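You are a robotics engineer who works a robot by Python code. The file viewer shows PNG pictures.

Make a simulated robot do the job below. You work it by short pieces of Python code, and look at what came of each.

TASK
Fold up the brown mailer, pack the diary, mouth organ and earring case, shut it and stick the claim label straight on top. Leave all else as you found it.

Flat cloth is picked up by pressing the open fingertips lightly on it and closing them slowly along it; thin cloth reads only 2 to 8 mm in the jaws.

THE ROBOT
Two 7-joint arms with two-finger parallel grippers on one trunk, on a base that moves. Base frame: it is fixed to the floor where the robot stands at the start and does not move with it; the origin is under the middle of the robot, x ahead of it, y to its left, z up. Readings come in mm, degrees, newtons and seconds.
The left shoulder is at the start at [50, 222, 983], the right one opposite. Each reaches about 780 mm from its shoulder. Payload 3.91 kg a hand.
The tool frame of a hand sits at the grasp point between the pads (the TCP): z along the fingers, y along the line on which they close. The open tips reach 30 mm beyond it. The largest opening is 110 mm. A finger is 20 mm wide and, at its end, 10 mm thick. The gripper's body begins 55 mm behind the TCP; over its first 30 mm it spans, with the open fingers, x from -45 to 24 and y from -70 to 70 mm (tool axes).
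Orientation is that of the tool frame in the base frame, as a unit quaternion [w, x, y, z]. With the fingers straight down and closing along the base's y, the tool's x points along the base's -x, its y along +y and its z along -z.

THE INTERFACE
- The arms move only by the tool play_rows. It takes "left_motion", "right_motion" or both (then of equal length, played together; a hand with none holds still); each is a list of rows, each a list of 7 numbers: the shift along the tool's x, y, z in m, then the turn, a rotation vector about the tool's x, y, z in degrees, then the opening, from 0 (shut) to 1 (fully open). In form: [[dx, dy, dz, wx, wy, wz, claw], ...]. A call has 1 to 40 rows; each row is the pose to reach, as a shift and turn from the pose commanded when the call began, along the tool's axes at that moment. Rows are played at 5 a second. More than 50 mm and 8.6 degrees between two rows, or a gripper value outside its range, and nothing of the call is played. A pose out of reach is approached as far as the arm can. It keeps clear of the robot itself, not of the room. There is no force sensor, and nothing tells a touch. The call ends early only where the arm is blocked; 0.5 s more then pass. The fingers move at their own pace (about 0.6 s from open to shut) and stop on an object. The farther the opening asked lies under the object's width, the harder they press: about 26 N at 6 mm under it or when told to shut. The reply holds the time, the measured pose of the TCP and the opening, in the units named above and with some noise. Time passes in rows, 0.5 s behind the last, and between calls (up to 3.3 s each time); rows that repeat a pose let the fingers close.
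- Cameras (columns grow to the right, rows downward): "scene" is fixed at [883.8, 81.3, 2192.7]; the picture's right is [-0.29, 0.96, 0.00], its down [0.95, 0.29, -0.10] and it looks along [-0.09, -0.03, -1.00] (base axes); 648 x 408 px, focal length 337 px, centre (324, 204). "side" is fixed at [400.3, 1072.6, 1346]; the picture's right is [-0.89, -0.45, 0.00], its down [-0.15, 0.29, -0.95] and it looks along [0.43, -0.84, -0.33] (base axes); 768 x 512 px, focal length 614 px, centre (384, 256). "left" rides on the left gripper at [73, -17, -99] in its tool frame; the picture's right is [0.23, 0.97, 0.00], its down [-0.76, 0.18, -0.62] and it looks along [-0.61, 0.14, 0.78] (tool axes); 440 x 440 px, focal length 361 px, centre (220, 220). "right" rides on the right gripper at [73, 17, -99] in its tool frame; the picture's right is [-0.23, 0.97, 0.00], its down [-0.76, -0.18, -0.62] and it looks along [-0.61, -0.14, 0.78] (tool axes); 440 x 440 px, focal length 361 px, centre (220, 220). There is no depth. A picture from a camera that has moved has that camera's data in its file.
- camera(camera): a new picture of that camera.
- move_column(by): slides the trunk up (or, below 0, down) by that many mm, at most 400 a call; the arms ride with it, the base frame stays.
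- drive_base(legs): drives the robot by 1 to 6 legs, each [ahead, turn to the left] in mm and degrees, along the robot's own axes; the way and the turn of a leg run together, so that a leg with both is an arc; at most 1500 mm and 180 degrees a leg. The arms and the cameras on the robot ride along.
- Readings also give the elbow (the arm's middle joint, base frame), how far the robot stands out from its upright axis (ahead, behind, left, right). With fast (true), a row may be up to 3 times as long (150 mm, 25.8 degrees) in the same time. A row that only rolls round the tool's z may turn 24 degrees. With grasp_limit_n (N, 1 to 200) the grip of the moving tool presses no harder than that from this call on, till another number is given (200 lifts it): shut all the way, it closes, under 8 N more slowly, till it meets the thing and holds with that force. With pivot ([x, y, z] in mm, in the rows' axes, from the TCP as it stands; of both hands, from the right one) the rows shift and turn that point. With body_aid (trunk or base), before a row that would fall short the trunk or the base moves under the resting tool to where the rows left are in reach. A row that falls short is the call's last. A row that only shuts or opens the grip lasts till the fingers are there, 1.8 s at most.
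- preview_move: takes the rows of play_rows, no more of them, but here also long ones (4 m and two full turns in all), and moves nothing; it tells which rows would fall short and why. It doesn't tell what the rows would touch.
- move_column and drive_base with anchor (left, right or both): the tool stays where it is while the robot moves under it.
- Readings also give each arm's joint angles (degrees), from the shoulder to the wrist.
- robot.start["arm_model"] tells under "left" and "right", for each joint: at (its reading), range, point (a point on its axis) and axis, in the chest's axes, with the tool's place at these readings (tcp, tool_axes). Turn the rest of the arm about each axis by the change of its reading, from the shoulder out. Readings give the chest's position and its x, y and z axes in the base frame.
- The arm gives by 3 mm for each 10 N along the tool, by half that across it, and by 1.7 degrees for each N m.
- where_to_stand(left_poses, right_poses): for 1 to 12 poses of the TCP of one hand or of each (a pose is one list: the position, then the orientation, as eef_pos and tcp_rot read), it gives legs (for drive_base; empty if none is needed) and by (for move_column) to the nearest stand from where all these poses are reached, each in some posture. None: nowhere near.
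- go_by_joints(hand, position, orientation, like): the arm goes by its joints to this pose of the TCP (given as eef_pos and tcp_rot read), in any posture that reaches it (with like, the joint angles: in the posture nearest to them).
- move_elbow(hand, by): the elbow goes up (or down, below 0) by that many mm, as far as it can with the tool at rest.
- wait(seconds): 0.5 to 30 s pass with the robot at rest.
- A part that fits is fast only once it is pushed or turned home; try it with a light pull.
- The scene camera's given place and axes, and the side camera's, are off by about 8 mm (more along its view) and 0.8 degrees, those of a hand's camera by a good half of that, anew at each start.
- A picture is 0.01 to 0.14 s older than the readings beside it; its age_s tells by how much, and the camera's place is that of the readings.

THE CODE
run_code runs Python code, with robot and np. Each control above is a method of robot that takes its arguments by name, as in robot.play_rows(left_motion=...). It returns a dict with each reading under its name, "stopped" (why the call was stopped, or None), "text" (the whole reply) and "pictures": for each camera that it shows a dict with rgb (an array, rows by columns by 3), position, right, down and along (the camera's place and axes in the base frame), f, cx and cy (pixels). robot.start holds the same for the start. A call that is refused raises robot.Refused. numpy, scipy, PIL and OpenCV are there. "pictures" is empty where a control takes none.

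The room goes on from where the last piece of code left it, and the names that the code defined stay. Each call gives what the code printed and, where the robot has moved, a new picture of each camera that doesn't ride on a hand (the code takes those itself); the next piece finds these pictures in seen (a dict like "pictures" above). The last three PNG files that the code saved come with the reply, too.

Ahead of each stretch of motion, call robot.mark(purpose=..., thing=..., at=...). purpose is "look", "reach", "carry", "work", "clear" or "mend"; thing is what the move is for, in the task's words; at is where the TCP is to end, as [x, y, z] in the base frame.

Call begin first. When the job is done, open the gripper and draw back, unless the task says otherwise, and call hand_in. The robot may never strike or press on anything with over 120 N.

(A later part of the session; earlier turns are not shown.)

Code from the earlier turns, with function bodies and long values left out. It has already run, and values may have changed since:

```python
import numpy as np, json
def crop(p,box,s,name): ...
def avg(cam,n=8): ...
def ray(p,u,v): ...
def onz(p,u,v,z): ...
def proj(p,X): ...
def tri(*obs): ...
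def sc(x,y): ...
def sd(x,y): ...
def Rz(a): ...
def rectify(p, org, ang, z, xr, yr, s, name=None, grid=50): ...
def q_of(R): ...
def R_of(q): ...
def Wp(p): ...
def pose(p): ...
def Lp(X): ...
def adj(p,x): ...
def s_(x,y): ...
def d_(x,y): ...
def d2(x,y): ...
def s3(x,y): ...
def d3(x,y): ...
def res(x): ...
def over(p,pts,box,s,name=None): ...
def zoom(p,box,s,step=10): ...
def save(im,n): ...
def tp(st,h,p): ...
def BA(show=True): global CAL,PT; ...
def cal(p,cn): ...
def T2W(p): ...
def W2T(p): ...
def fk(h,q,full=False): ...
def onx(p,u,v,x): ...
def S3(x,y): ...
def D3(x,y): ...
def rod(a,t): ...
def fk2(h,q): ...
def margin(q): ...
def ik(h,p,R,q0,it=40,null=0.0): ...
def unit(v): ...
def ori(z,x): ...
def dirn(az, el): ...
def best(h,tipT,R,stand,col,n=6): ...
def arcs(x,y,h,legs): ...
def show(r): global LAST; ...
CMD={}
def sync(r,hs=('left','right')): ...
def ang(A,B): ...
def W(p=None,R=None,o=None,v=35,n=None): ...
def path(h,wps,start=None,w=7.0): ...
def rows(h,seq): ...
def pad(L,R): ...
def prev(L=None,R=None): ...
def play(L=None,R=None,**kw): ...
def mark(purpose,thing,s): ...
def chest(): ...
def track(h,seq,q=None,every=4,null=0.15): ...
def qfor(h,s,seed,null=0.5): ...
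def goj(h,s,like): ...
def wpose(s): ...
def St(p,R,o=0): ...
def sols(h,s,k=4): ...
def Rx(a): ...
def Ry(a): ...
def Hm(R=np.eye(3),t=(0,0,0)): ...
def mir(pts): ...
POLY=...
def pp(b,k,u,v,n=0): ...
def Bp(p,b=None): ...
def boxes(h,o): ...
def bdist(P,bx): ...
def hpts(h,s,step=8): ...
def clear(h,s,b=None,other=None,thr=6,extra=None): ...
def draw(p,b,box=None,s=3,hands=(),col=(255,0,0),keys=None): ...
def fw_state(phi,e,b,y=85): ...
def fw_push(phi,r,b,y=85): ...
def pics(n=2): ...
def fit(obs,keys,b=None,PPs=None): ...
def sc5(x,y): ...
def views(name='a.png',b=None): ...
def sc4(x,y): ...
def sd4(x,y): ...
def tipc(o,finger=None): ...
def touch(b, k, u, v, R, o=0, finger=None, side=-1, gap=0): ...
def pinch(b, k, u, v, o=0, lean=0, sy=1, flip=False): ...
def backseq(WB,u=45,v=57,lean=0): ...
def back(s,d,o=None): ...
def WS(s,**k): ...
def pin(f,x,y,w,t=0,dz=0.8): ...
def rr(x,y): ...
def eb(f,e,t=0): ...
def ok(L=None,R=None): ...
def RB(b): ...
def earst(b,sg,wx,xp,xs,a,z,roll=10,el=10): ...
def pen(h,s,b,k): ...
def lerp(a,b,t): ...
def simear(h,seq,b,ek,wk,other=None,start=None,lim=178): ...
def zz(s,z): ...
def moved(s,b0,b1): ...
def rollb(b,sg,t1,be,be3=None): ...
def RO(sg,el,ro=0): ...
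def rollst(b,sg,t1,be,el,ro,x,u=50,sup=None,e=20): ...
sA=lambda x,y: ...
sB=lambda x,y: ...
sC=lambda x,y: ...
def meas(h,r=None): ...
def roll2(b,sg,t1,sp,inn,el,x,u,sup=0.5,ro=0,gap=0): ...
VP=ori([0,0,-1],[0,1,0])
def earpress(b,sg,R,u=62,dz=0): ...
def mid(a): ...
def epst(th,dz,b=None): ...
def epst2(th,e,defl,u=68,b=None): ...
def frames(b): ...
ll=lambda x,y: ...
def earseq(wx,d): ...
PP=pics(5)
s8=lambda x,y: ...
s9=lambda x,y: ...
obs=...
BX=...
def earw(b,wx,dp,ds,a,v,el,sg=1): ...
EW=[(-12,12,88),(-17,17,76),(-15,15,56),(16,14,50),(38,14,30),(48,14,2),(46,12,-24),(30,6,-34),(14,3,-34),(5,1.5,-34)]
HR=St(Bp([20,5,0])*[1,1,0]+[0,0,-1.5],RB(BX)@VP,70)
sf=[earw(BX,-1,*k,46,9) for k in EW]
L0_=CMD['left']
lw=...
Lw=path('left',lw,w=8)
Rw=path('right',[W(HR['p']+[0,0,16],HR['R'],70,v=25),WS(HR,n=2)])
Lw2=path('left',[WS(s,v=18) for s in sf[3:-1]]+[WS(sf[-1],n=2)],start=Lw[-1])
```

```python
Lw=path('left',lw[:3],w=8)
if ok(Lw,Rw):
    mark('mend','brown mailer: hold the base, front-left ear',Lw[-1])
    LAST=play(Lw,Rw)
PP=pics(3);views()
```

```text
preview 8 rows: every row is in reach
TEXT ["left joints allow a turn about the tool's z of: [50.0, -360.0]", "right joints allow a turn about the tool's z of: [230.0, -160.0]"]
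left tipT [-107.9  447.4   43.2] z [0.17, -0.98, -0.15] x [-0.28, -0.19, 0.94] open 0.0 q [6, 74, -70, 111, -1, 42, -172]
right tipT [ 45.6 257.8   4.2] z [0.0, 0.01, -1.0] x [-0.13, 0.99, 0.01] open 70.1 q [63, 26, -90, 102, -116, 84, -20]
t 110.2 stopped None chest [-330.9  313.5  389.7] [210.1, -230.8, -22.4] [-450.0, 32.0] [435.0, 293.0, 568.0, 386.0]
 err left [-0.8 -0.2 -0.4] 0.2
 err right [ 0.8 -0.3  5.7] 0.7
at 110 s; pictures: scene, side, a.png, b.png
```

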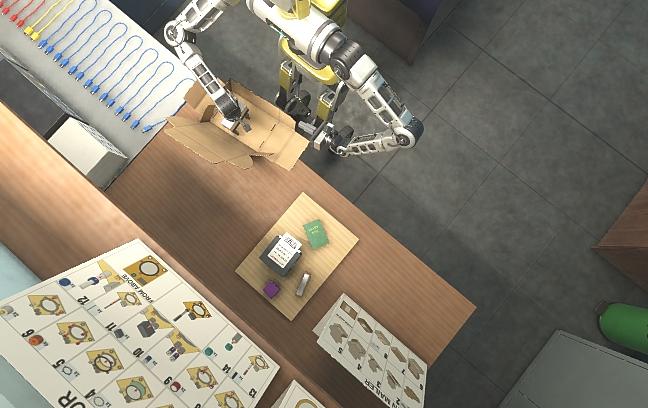

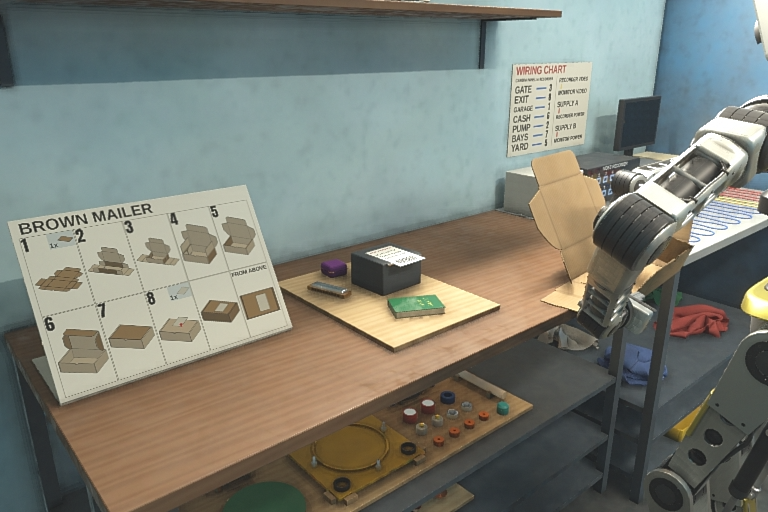

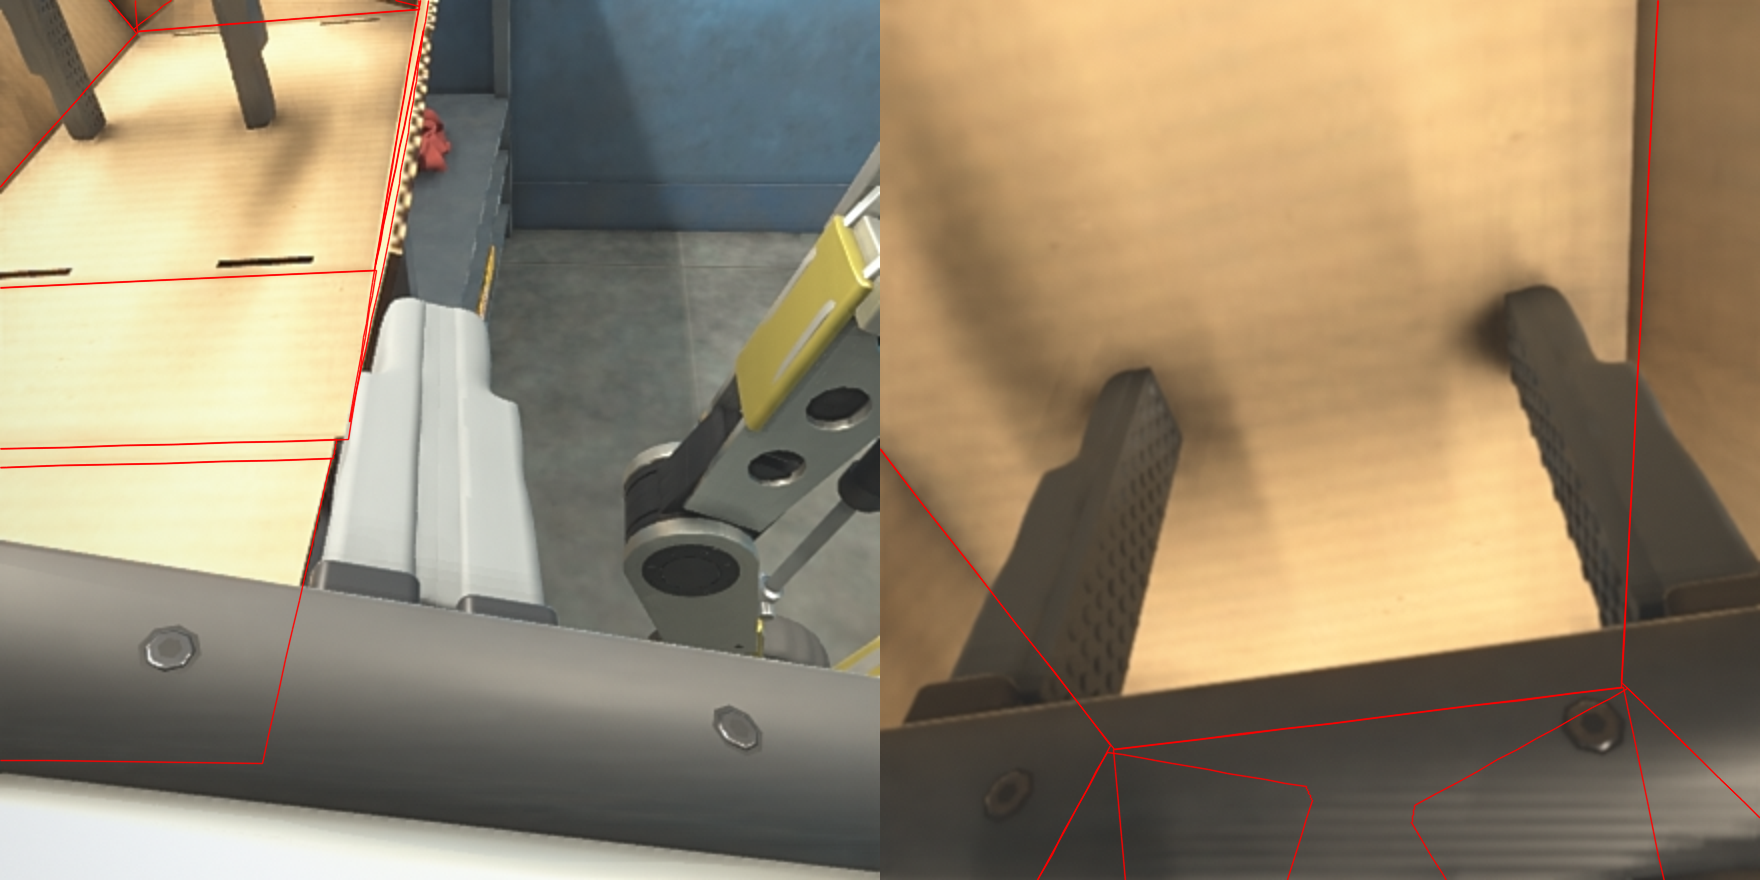

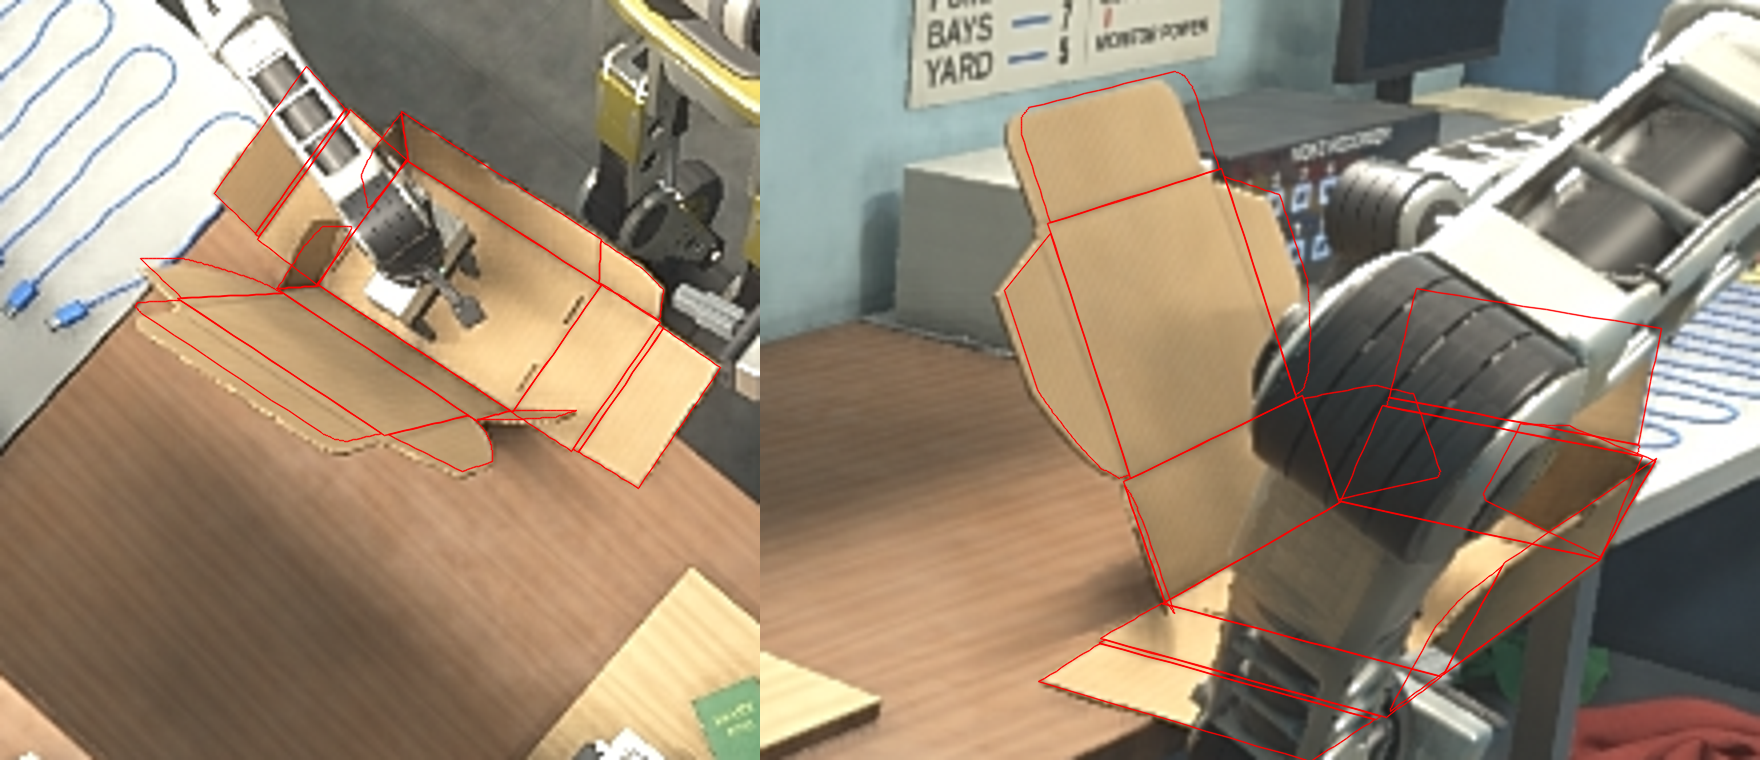

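```python
BX.update(front=69.5,back=61.3,eBL=29)
EW[1]=(-19,19,78);EW[2]=(-16,16,56)
sf=[earw(BX,-1,*k,46,9) for k in EW]
rel=[earw(BX,-1,*k,46,9) for k in ((24,8,-24),(38,12,8),(36,12,45))]
bk=[earw(BX,1,*k,53,11) for k in ((18,0,88),(0,16,78))]
Lw=path('left',[WS(sf[1],n=1),WS(sf[2],v=25)]+[WS(s,v=18) for s in sf[3:-1]]+[WS(sf[-1],n=2),WS(sf[-1],n=1)])
Lr=path('left',[WS(rel[0],n=2),WS(rel[1],v=25),WS(rel[2],v=35),W(Bp([10,212,58]),lerp(rel[2],bk[0],0.55)['R'],20,v=45),WS(bk[0],v=40),WS(bk[1],v=25)],start=Lw[-1],w=8)
B3=dict(BX,eFL=95)
for s in Lr[3:]: print(s['p'],round(s['o']),clear('left',s,B3,CMD['right'],thr=10))
if ok(Lw+Lr):
    mark('work','brown mailer: front-left ear',Lw[-1])
    LAST=play(Lw)
    PP=pics(2);save(draw(PP['left'],dict(BX,eFL=174),None,2),'c.png')
```

```text
[-75.8 370.8  51.2] 50 
[-81.2 407.4  50.9] 48 
[-71.9 427.3  52.6] 41 
[-48.7 443.2  56.2] 34 
[-33.9 449.   58.1] 30 
[-19.1 454.8  59.9] 27 
[  9.7 462.3  61.6] 20 
[ 24.8 464.9  61.1] 20 
[ 39.8 467.4  60.6] 19 
[ 56.2 469.3  59.4] 19 
[ 72.5 471.2  58.1] 19 
[ 98.6 472.7  54.4] 18 
[114.6 464.6  46.2] 16 body/table:8
preview 30 rows: every row is in reach
TEXT ["left joints allow a turn about the tool's z of: [50.0, -360.0]"]
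left tipT [-80.3 328.7  47. ] z [0.18, -0.97, -0.14] x [-0.33, -0.2, 0.92] open 6.6 q [6, 54, -64, 115, -24, 22, -152]
right tipT [ 45.8 257.5   4.2] z [0.0, 0.01, -1.0] x [-0.13, 0.99, 0.01] open 69.6 q [63, 25, -90, 102, -116, 84, -20]
t 113.1 stopped None chest [-330.9  313.6  389.3] [210.1, -230.8, -22.4] [-450.0, 32.0] [435.0, 293.0, 523.0, 385.0]
 err left [ 0.8  0.9 -0.3] 0.4
at 113 s; pictures: scene, side, c.png
```

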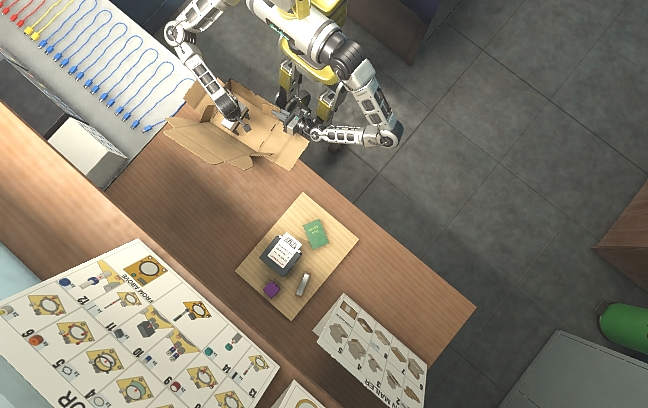

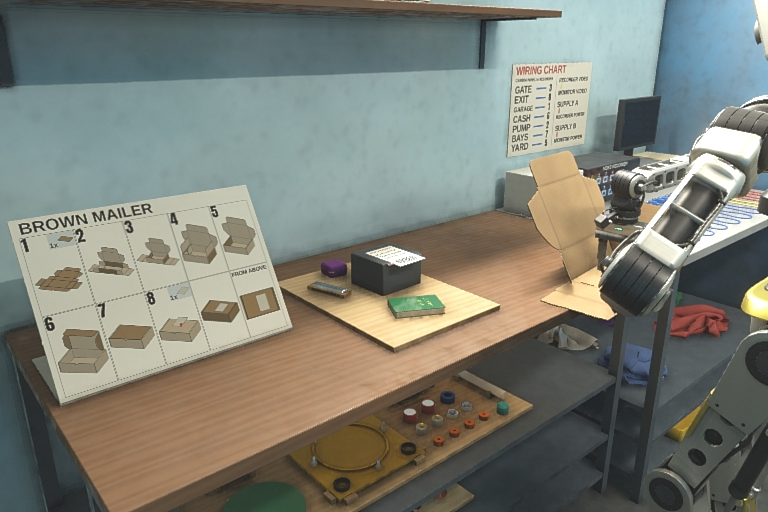

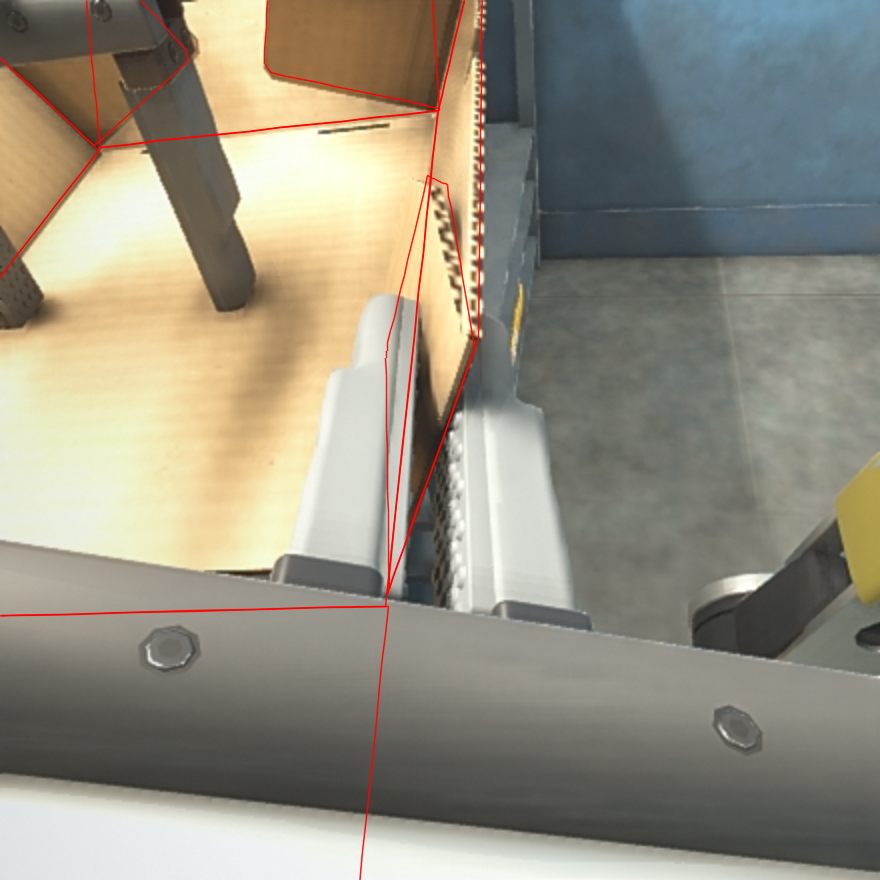

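```python
VB,EL=56,12
bk=[earw(BX,1,*k,VB,EL+e) for k,e in (((18,0,88),3),((2,14,78),3))]
EWB=[(8,14,58),(20,14,48),(38,14,30),(48,14,2),(46,12,-24),(30,6,-32),(14,3,-32),(5,1.5,-32)]
sb=[earw(BX,1,*k,VB,EL+e) for k,e in zip(EWB,(3,3,2,1,0,-1,-2,-2))]
bb=simear('left',sb,B3,'eBL',None,CMD['right'],start=bk[1])
Lr=path('left',[WS(rel[0],n=2),WS(rel[1],v=25),WS(rel[2],v=35),W(Bp([10,212,60]),lerp(rel[2],bk[0],0.55)['R'],20,v=45),WS(bk[0],v=40),WS(bk[1],v=25)],w=8)
print([clear('left',s,B3,CMD['right'],thr=14) for s in Lr[-3:]])
if ok(Lr):
    mark('reach','brown mailer: back-left ear',Lr[-1])
    LAST=play(Lr);BX=B3
PP=pics(3);views()
```

```text
[114.1 444.4  51.3] 22 None 61 eBL 29 
[110.1 433.8  54.2] 34 None 61 eBL 34 
[104.5 415.   58.5] 52 None 61 eBL 61 
[103.5 386.7  60.9] 62 None 61 eBL 91 
[106.7 360.9  60.9] 58 None 61 eBL 119 
[112.  353.5  58.5] 36 None 61 eBL 140 tip-/back:6 fin-/back:6 tip-/lid:8 fin-/lid:6 fin-/wL:7 cam/wL:6
[117.7 354.1  55.4] 17 None 61 eBL 158 tip-/back:3 fin-/back:3 tip-/lid:6 fin-/lid:4 tip-/wL:8 fin-/wL:4 cam/wL:8
[120.9 354.5  53.6] 6 None 61 eBL 172 tip+/back:5 tip-/back:1 fin+/back:5 fin-/back:1 tip+/lid:7 tip-/lid:5 fin+/lid:6 fin-/lid:3 tip+/wL:9 tip-/wL:7 fin+/wL:6 fin-/wL:3 cam/wL:9
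['', '', '']
preview 16 rows: every row is in reach
TEXT ["left joints allow a turn about the tool's z of: [100.0, -290.0]"]
left tipT [115.4 464.3  48.5] z [-0.01, -0.97, -0.22] x [0.49, -0.2, 0.85] open 15.3 q [43, 47, -71, 66, -26, 68, -85]
right tipT [ 45.7 257.6   4.2] z [-0.0, 0.01, -1.0] x [-0.13, 0.99, 0.01] open 69.6 q [63, 25, -90, 101, -116, 84, -20]
t 117.0 stopped None chest [-330.9  313.5  389.8] [210.1, -230.8, -22.4] [-450.0, 32.0] [523.0, 293.0, 494.0, 386.0]
 err left [ 1.1 -0.3 -1.4] 0.3
at 117 s; pictures: scene, side, a.png, b.png
```

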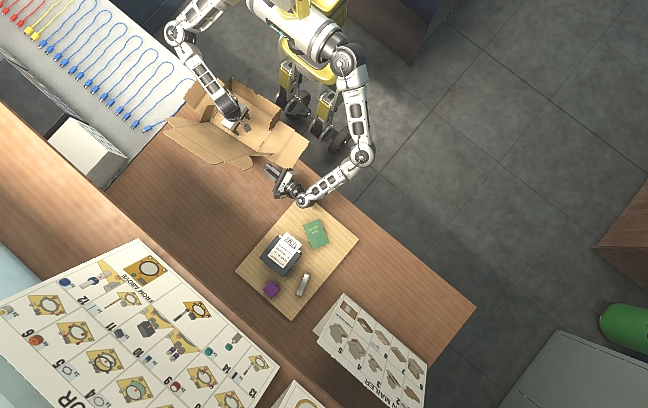

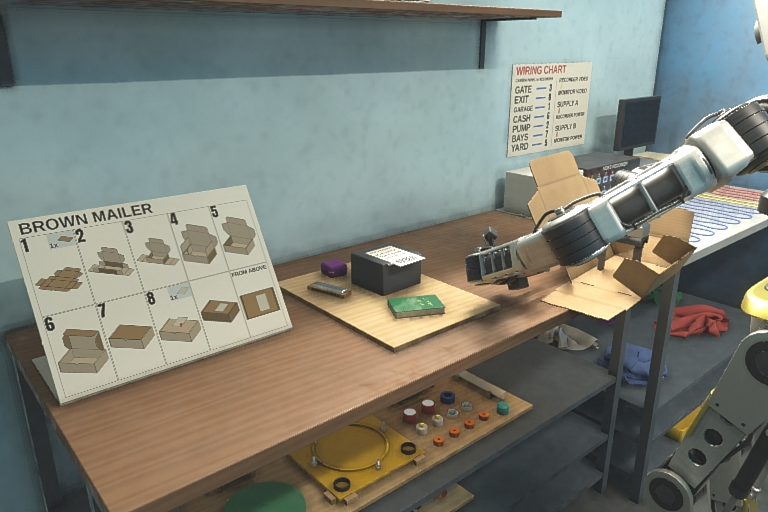

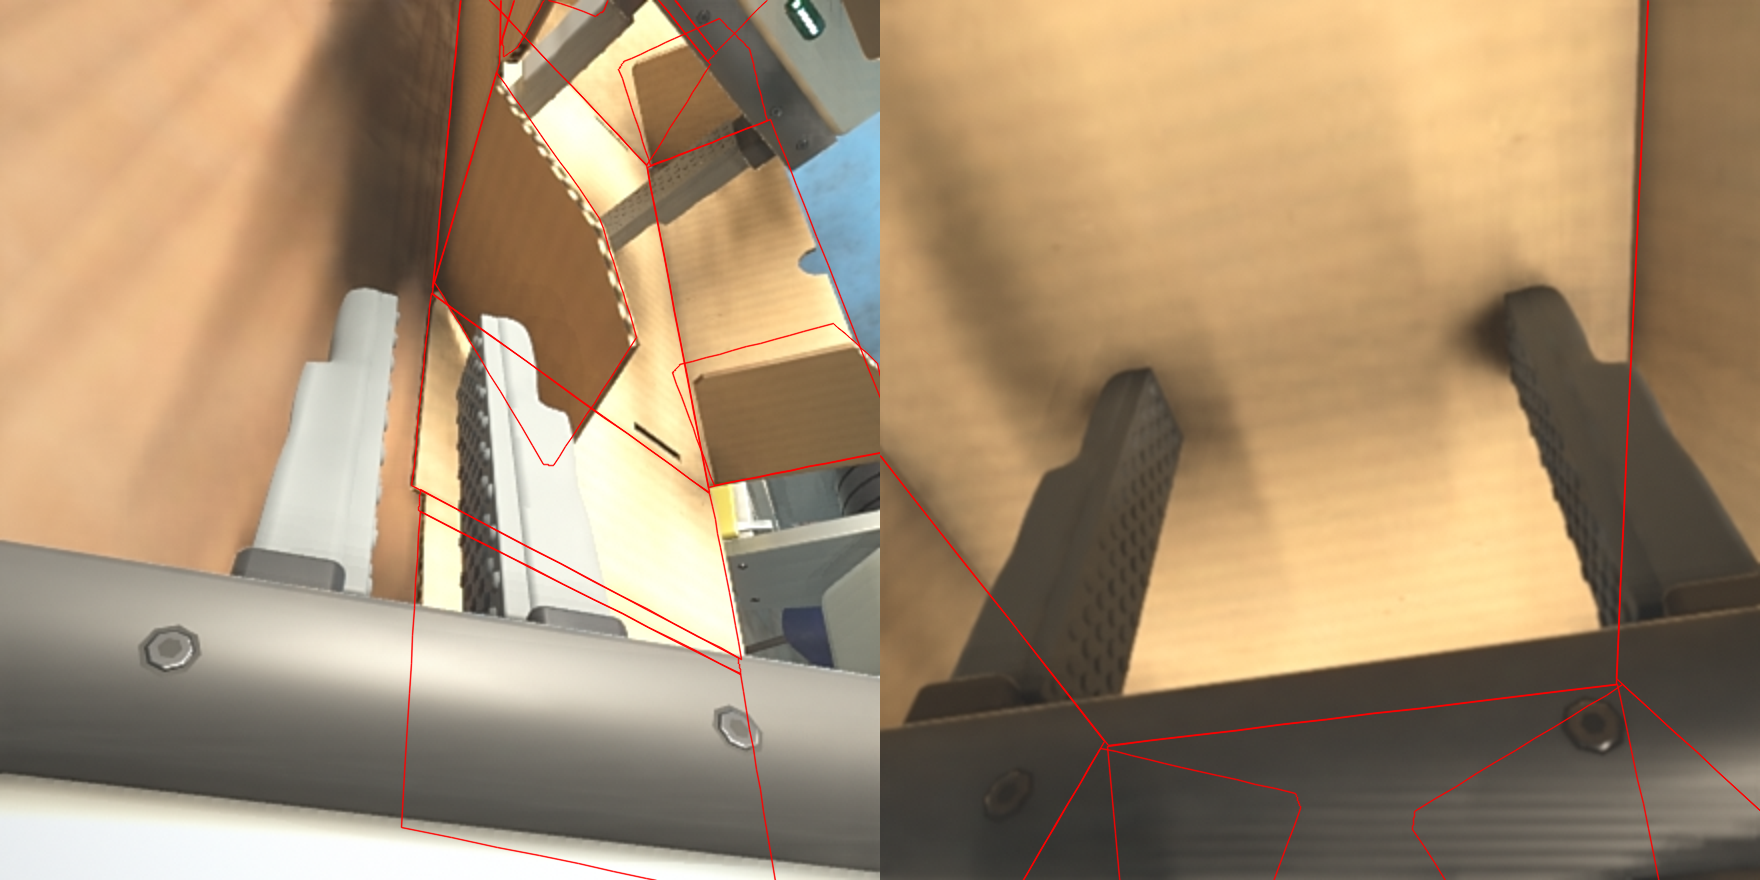

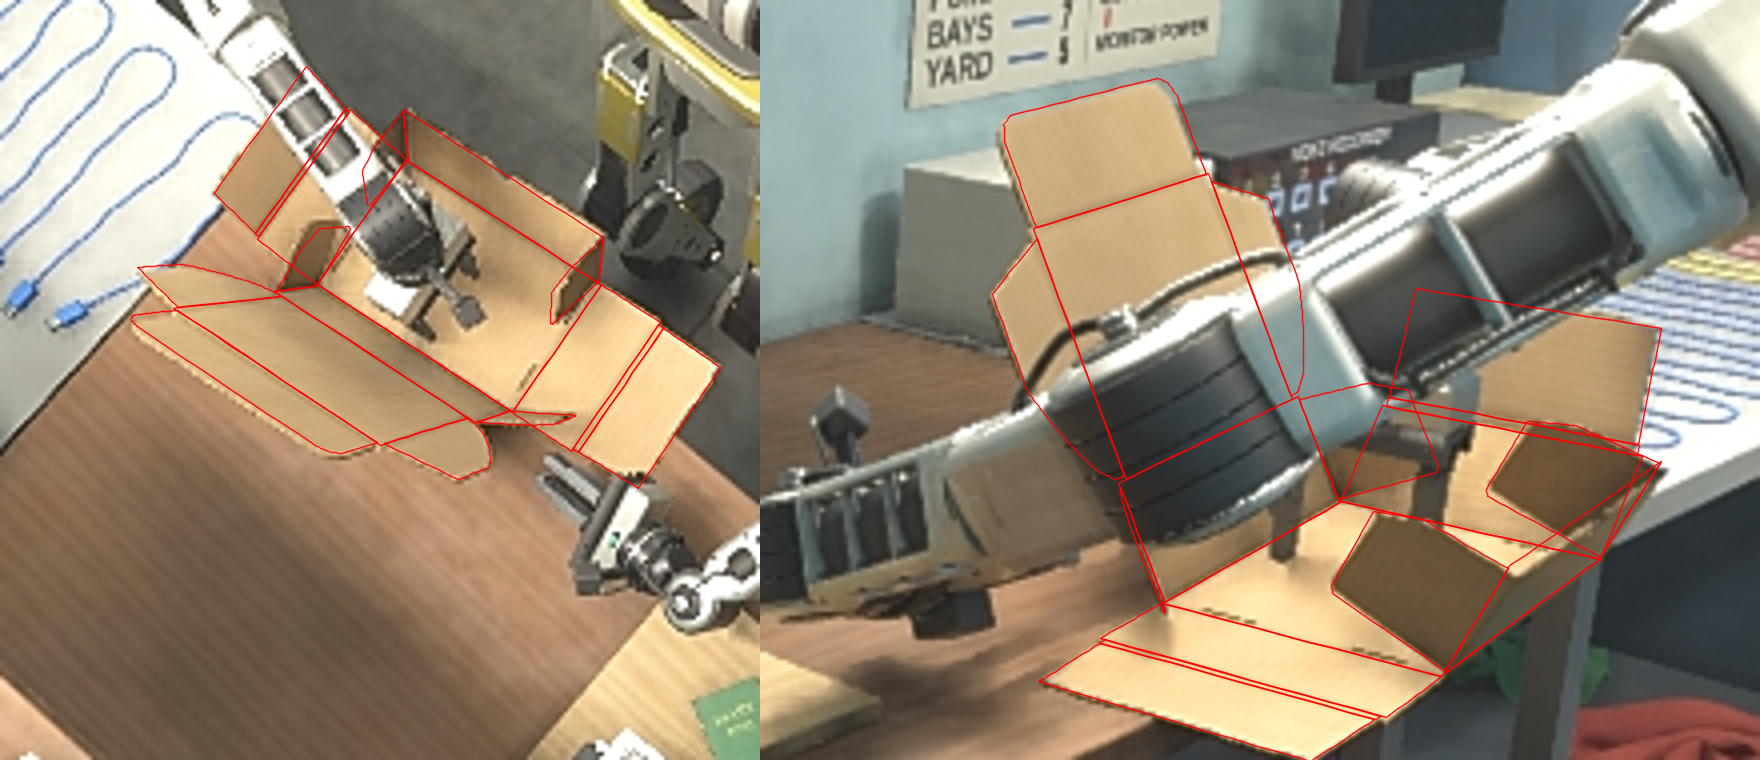

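```python
BX.update(front=67.5,eFL=90,back=61)
sb=[earw(BX,1,*k,VB-2,EL+e) for k,e in zip(EWB,(3,3,2,1,0,-1,-2,-2))]
def holdb(th,b=None):
    s=earw(dict(b or BX,back=th),1,3.6,1.1,-32,VB-2,10);s['o']=0;return s
Lw=path('left',[WS(s,v=18) for s in sb[:-1]]+[WS(holdb(61),n=2),WS(holdb(61),n=2),WS(holdb(80),n=4)])
print(clear('right',CMD['right'],dict(BX,back=82),thr=12))
if ok(Lw):
    mark('work','brown mailer: back-left ear and back wall',Lw[-1])
    LAST=play(Lw);BX.update(back=80,eBL=176)
PP=pics(3);views()
```

```text
tip+/base:-3 tip-/base:-3 body/back:12 body/lid:11 tip+/table:-2 tip-/table:-2
preview 17 rows: every row is in reach
TEXT ["left joints allow a turn about the tool's z of: [90.0, -320.0]"]
left tipT [102.7 353.3  56.8] z [0.08, -0.98, -0.17] x [0.2, -0.15, 0.97] open 6.3 q [37, 42, -67, 81, -30, 47, -99]
right tipT [ 45.7 257.5   4.2] z [-0.0, 0.01, -1.0] x [-0.13, 0.99, 0.01] open 69.7 q [63, 25, -90, 101, -116, 84, -20]
t 120.8 stopped None chest [-331.1  313.5  389.9] [210.1, -230.8, -22.4] [-450.0, 32.0] [485.0, 293.0, 477.0, 386.0]
 err left [-1.1  0.8 -0.2] 0.7
at 121 s; pictures: scene, side, a.png, b.png
```

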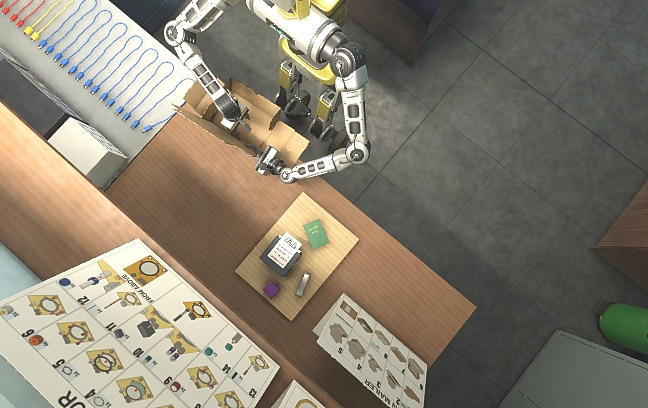

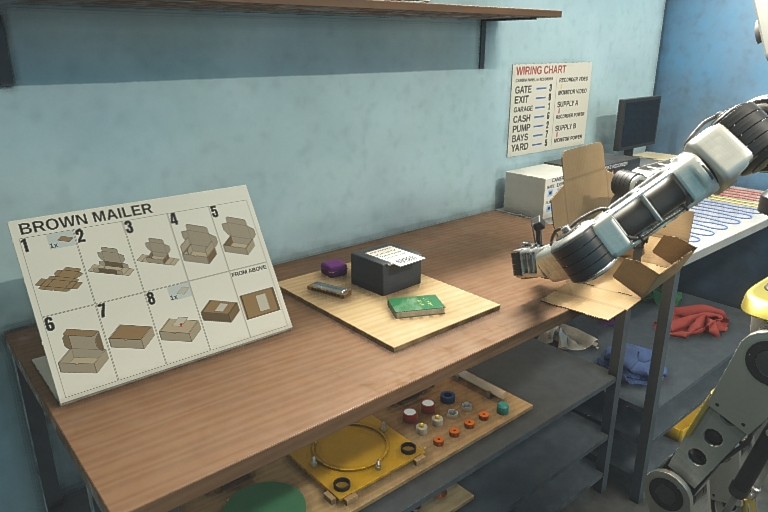

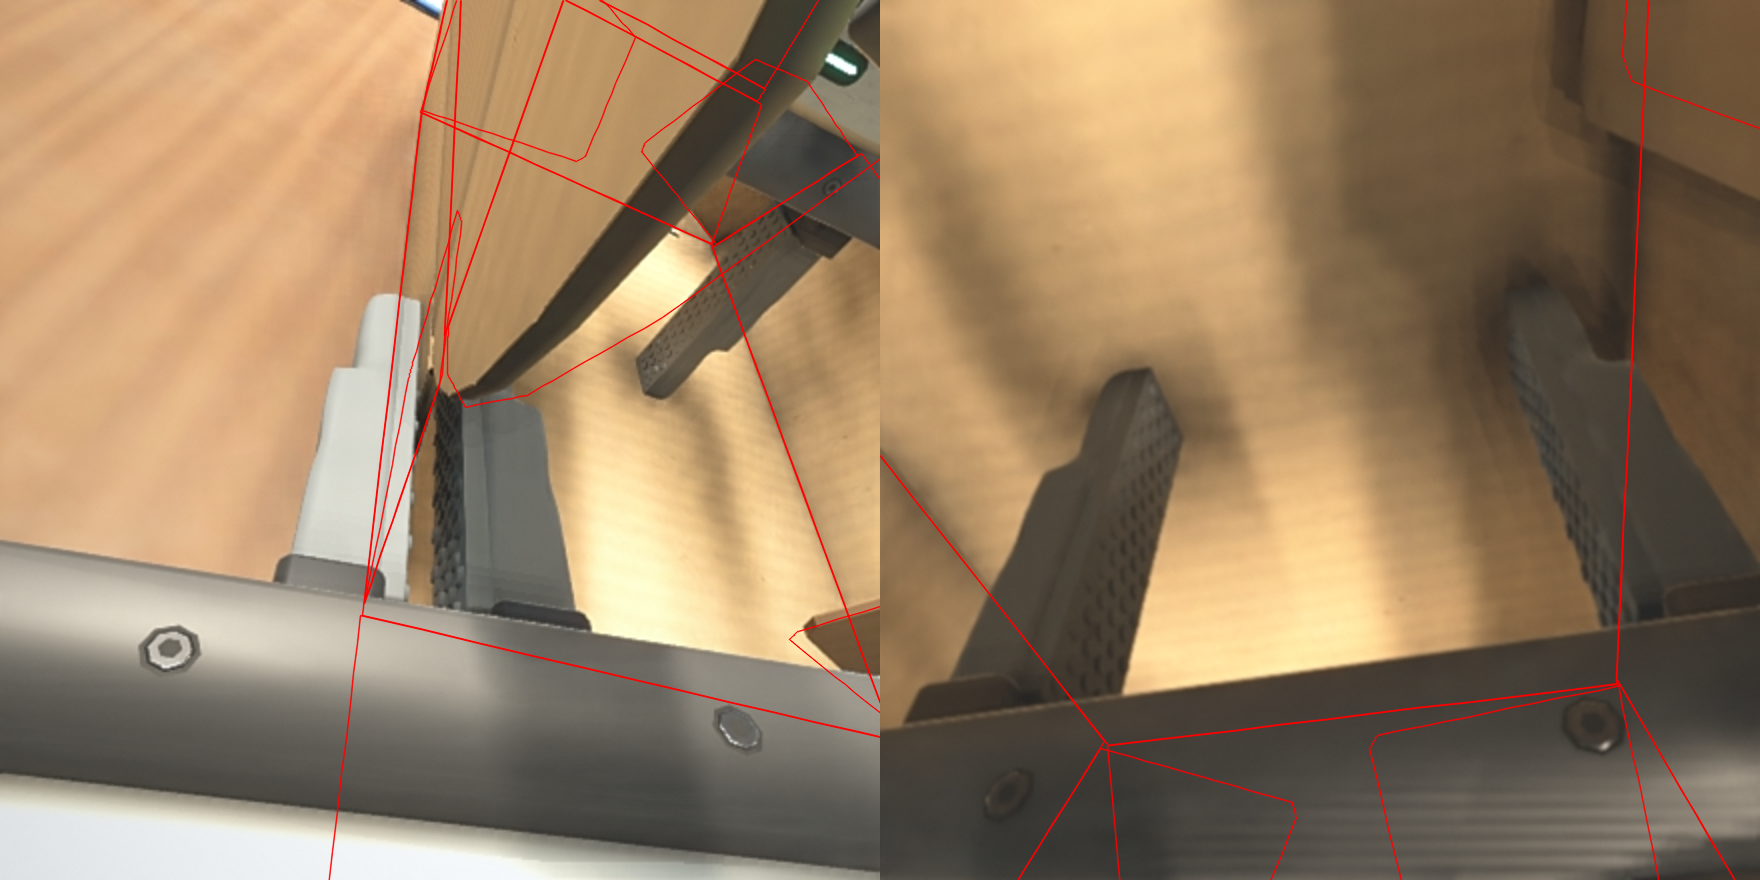

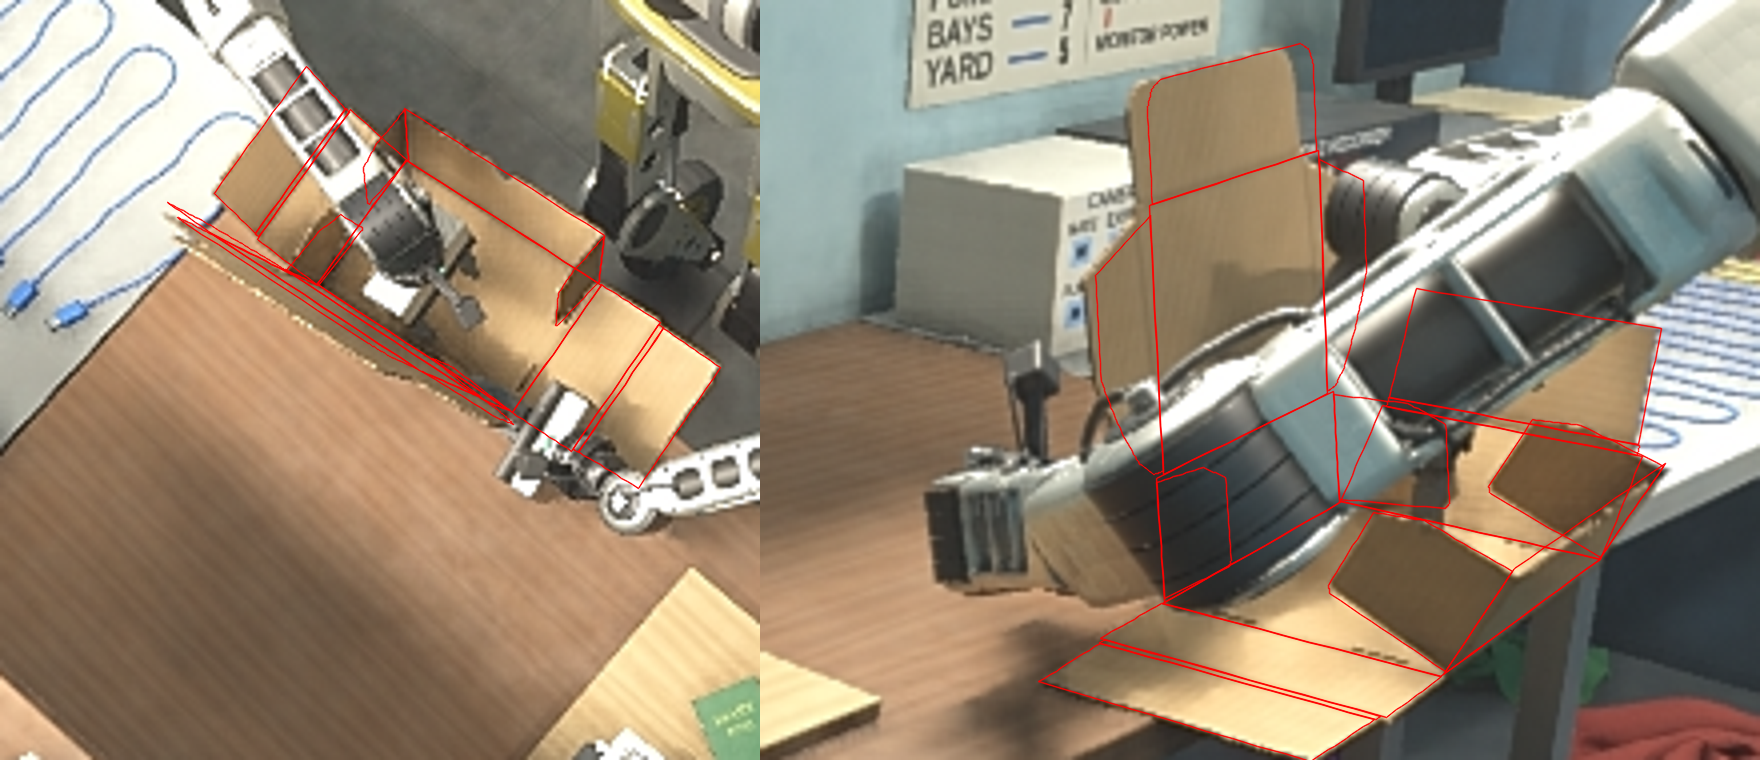

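```python
BU=dict(BX,back=90)
XR=12
KK=[(47,30.6,0,42,XR,58,None,14),(47,30.6,0,42,XR,58,None,0),(70,31,0,44,XR,56,None,0),(88,41,0,50,XR,50,8,0),(90,60,0,56,XR,42,1,0),(90,74,0,62,XR,38,1,-1),(90,84,0,65,XR,36,1,-2)]
def roll3(b,sg,t1,sp,inn,el,x,u,sup,gap,ro=0):
    if sup is None:
        S='L' if sg>0 else 'R';return touch(rollb(b,sg,t1,sp,inn),'in'+S,u,-sg*x,RB(b)@RO(sg,el,ro),0,-sg,gap=gap)
    return roll2(b,sg,t1,sp,inn,el,x,u,sup,ro,gap)
ss=[roll3(BU,-1,*k) for k in KK]
for k,s in zip(KK,ss): print(k,s['p'],s['o'],clear('right',s,rollb(BU,-1,*k[:3]),holdb(90),thr=8))
R0_=CMD['right']
def mid(a): return lerp(R0_,ss[0],a)['R']
rw=[W(R0_['p']+[-8,-4,40],mid(0.02),55,v=35),W(Bp([0,-35,115]),mid(0.2),30,v=45),W(Bp([4,-130,165]),mid(0.55),0,v=45),W(Bp([10,-205,160]),mid(0.88),0,v=40),WS(ss[0],v=25)]
Rw=path('right',rw,w=8);Lw=[CMD['left']]*1+path('left',[WS(holdb(92),n=4)])
for i,s in enumerate(Rw): print(s['p'],round(s['o']),clear('right',s,dict(BX,back=min(90,80+2.5*i)),Lw[-1],thr=12))
Rw2=path('right',[WS(s,v=18) for s in ss[1:]],start=Rw[-1],w=5)
track('right',Rw+Rw2);ok(Lw,Rw+Rw2)
```

```text
(47, 30.6, 0, 42, 12, 58, None, 14) [ 63.   42.9 115.1] 0 
(47, 30.6, 0, 42, 12, 58, None, 0) [ 61.3  56.5 118.1] 0 tip+/inR:0 tip-/inR:6
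(70, 31, 0, 44, 12, 56, None, 0) [ 55.  108.1 133.5] 0 tip+/inR:-0 tip-/inR:5
(88, 41, 0, 50, 12, 50, 8, 0) [ 51.7 135.3 104.1] 53.5 tip+/inR:1
(90, 60, 0, 56, 12, 42, 1, 0) [ 50.5 144.9  87.8] 49.5 tip-/outR:2 tip-/spR:4 tip+/inR:1
(90, 74, 0, 62, 12, 38, 1, -1) [ 50.5 145.4  78.3] 47.5 tip-/outR:2 tip-/spR:7 tip+/inR:-0
(90, 84, 0, 65, 12, 36, 1, -2) [ 50.5 145.3  71.6] 45.5 tip-/outR:2 tip+/inR:-1
[ 40.3 256.9  17.2] 62 
[ 36.7 254.1  38.5] 55 
[ 33.6 246.   66. ] 47 
[ 30.9 231.7  96.1] 38 
[ 29.7 215.9 118.6] 30 
[ 30.8 199.6 133.5] 24 
[ 33.6 181.1 147.1] 18 
[ 37.3 161.4 158.3] 12 
[ 41.5 141.4 165.8] 6 
[ 45.3 122.1 168.6] 0 
[ 49.2 101.  168.3] 0 
[ 51.4  89.6 167.9] 0 
[ 53.6  78.2 167.4] 0 
[ 55.6  68.6 166.6] 0 
[ 57.6  58.9 165.9] 0 
[ 60.3  48.4 163.6] 0 
[ 62.   44.6 146.7] 0 
[ 63.   42.9 115.1] 0 
  right 3 [  74.   37.  -89.  120. -108.   83.  -25.] m 24 e 0.0
  right 7 [ 78.  63. -83. 128. -94.  70. -67.] m 16 e 0.0
  right 11 [  73.   79.  -79.  117.  -70.   62. -124.] m 27 e 0.0
  right 15 [  67.   78.  -76.  102.  -54.   69. -163.] m 9 e 0.0
  right 16 [  62.   76.  -73.   97.  -51.   71. -172.] m 0 e 3.4
  right 17 [  49.   71.  -62.   91.  -53.   75. -172.] m 0 e 33.6
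  right 18 [  42.   70.  -52.   93.  -57.   76. -172.] m 0 e 19.2
  right 19 [  39.   68.  -48.   97.  -60.   75. -172.] m 0 e 3.5
  right 23 [  37.   62.  -46.  106.  -73.   73. -158.] m 14 e 0.0
  right 27 [  42.   58.  -53.  110.  -89.   74. -147.] m 25 e 0.0
  right 29 [  45.   56.  -57.  111.  -95.   76. -142.] m 30 e 0.0
preview 30 rows: every row is in reach
at 121 s; pictures: scene, side
```

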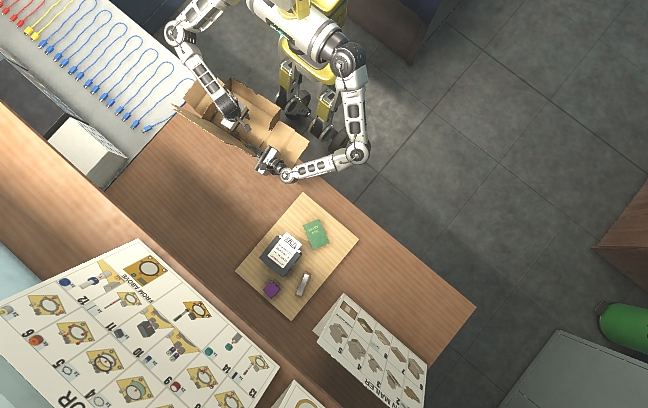

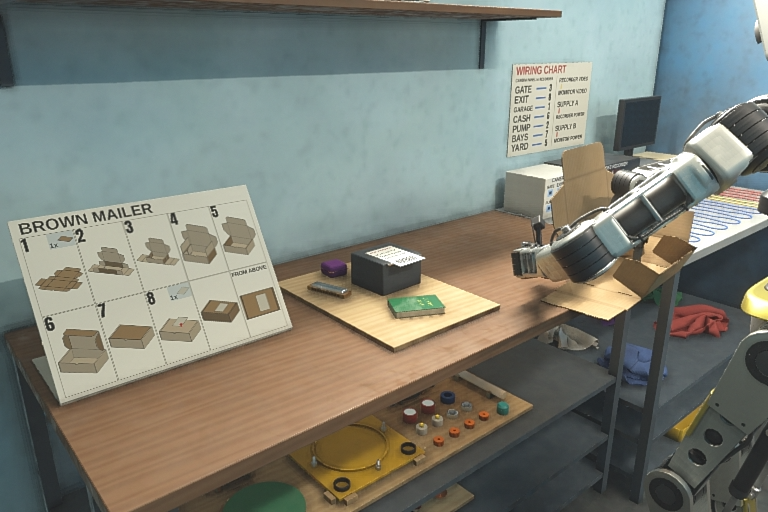

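```python
KK=[(47,30.6,0,48,XR,58,None,14,-22),(47,30.6,0,48,XR,58,None,0,-22),(70,31,0,48,XR,56,None,0,-10),(88,41,0,50,XR,50,8,0),(90,60,0,56,XR,42,1,0),(90,74,0,62,XR,38,1,-1),(90,84,0,65,XR,36,1,-2)]
ss=[roll3(BU,-1,*k) for k in KK]
rw=[W(R0_['p']+[-8,-4,40],mid(0.02),55,v=35),W(Bp([0,-35,115]),mid(0.2),30,v=45),W(Bp([4,-130,162]),mid(0.55),0,v=45),W(Bp([10,-203,156]),mid(0.88),0,v=40),WS(ss[0],v=25)]
Rw=path('right',rw,w=8)
print([clear('right',s,dict(BX,back=min(90,80+2.5*i)),Lw[-1],thr=12) for i,s in enumerate(Rw)])
Rw2=path('right',[WS(s,v=18) for s in ss[1:]],start=Rw[-1],w=5)
track('right',Rw+Rw2)
if ok(Lw,Rw):
    mark('reach','brown mailer: right side wall',Rw[-1])
    LAST=play(Lw,Rw);BX.update(back=90)
PP=pics(3);views()
```

```text
['', '', '', '', '', '', '', '', '', '', '', '', '', '', '', '', '', '']
  right 3 [  75.   37.  -89.  120. -108.   84.  -27.] m 24 e 0.0
  right 7 [ 80.  59. -86. 129. -99.  72. -66.] m 15 e 0.0
  right 11 [  77.   76.  -83.  123.  -81.   62. -121.] m 21 e 0.0
  right 15 [  67.   78.  -75.  105.  -60.   69. -172.] m 0 e 17.1
  right 16 [  55.   75.  -63.  100.  -60.   73. -172.] m 0 e 52.0
  right 17 [  36.   68.  -42.   94.  -66.   80. -172.] m 0 e 81.0
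  right 18 [  25.   60.  -24.   96.  -75.   88. -172.] m 0 e 61.9
  right 19 [  22.   54.  -17.   99.  -80.   92. -172.] m 0 e 37.6
  right 20 [  23.   53.  -18.  103.  -81.   92. -172.] m 0 e 6.4
  right 23 [  25.   52.  -26.  106.  -84.   86. -156.] m 16 e 0.0
  right 27 [  31.   52.  -38.  110.  -94.   83. -147.] m 25 e 0.0
  right 29 [  35.   52.  -45.  111. -100.   83. -143.] m 29 e 0.0
preview 18 rows: right hand would fall short: row 16, 17, 18 (row 16: joint 7 at its end (1 is at the shoulder); short by 4.0 mm and 2.0 degrees; another posture of the arm reaches the last pose; with body_aid the robot looks for a place from which the rows are in reach)
at 121 s; pictures: scene, side, a.png, b.png
```

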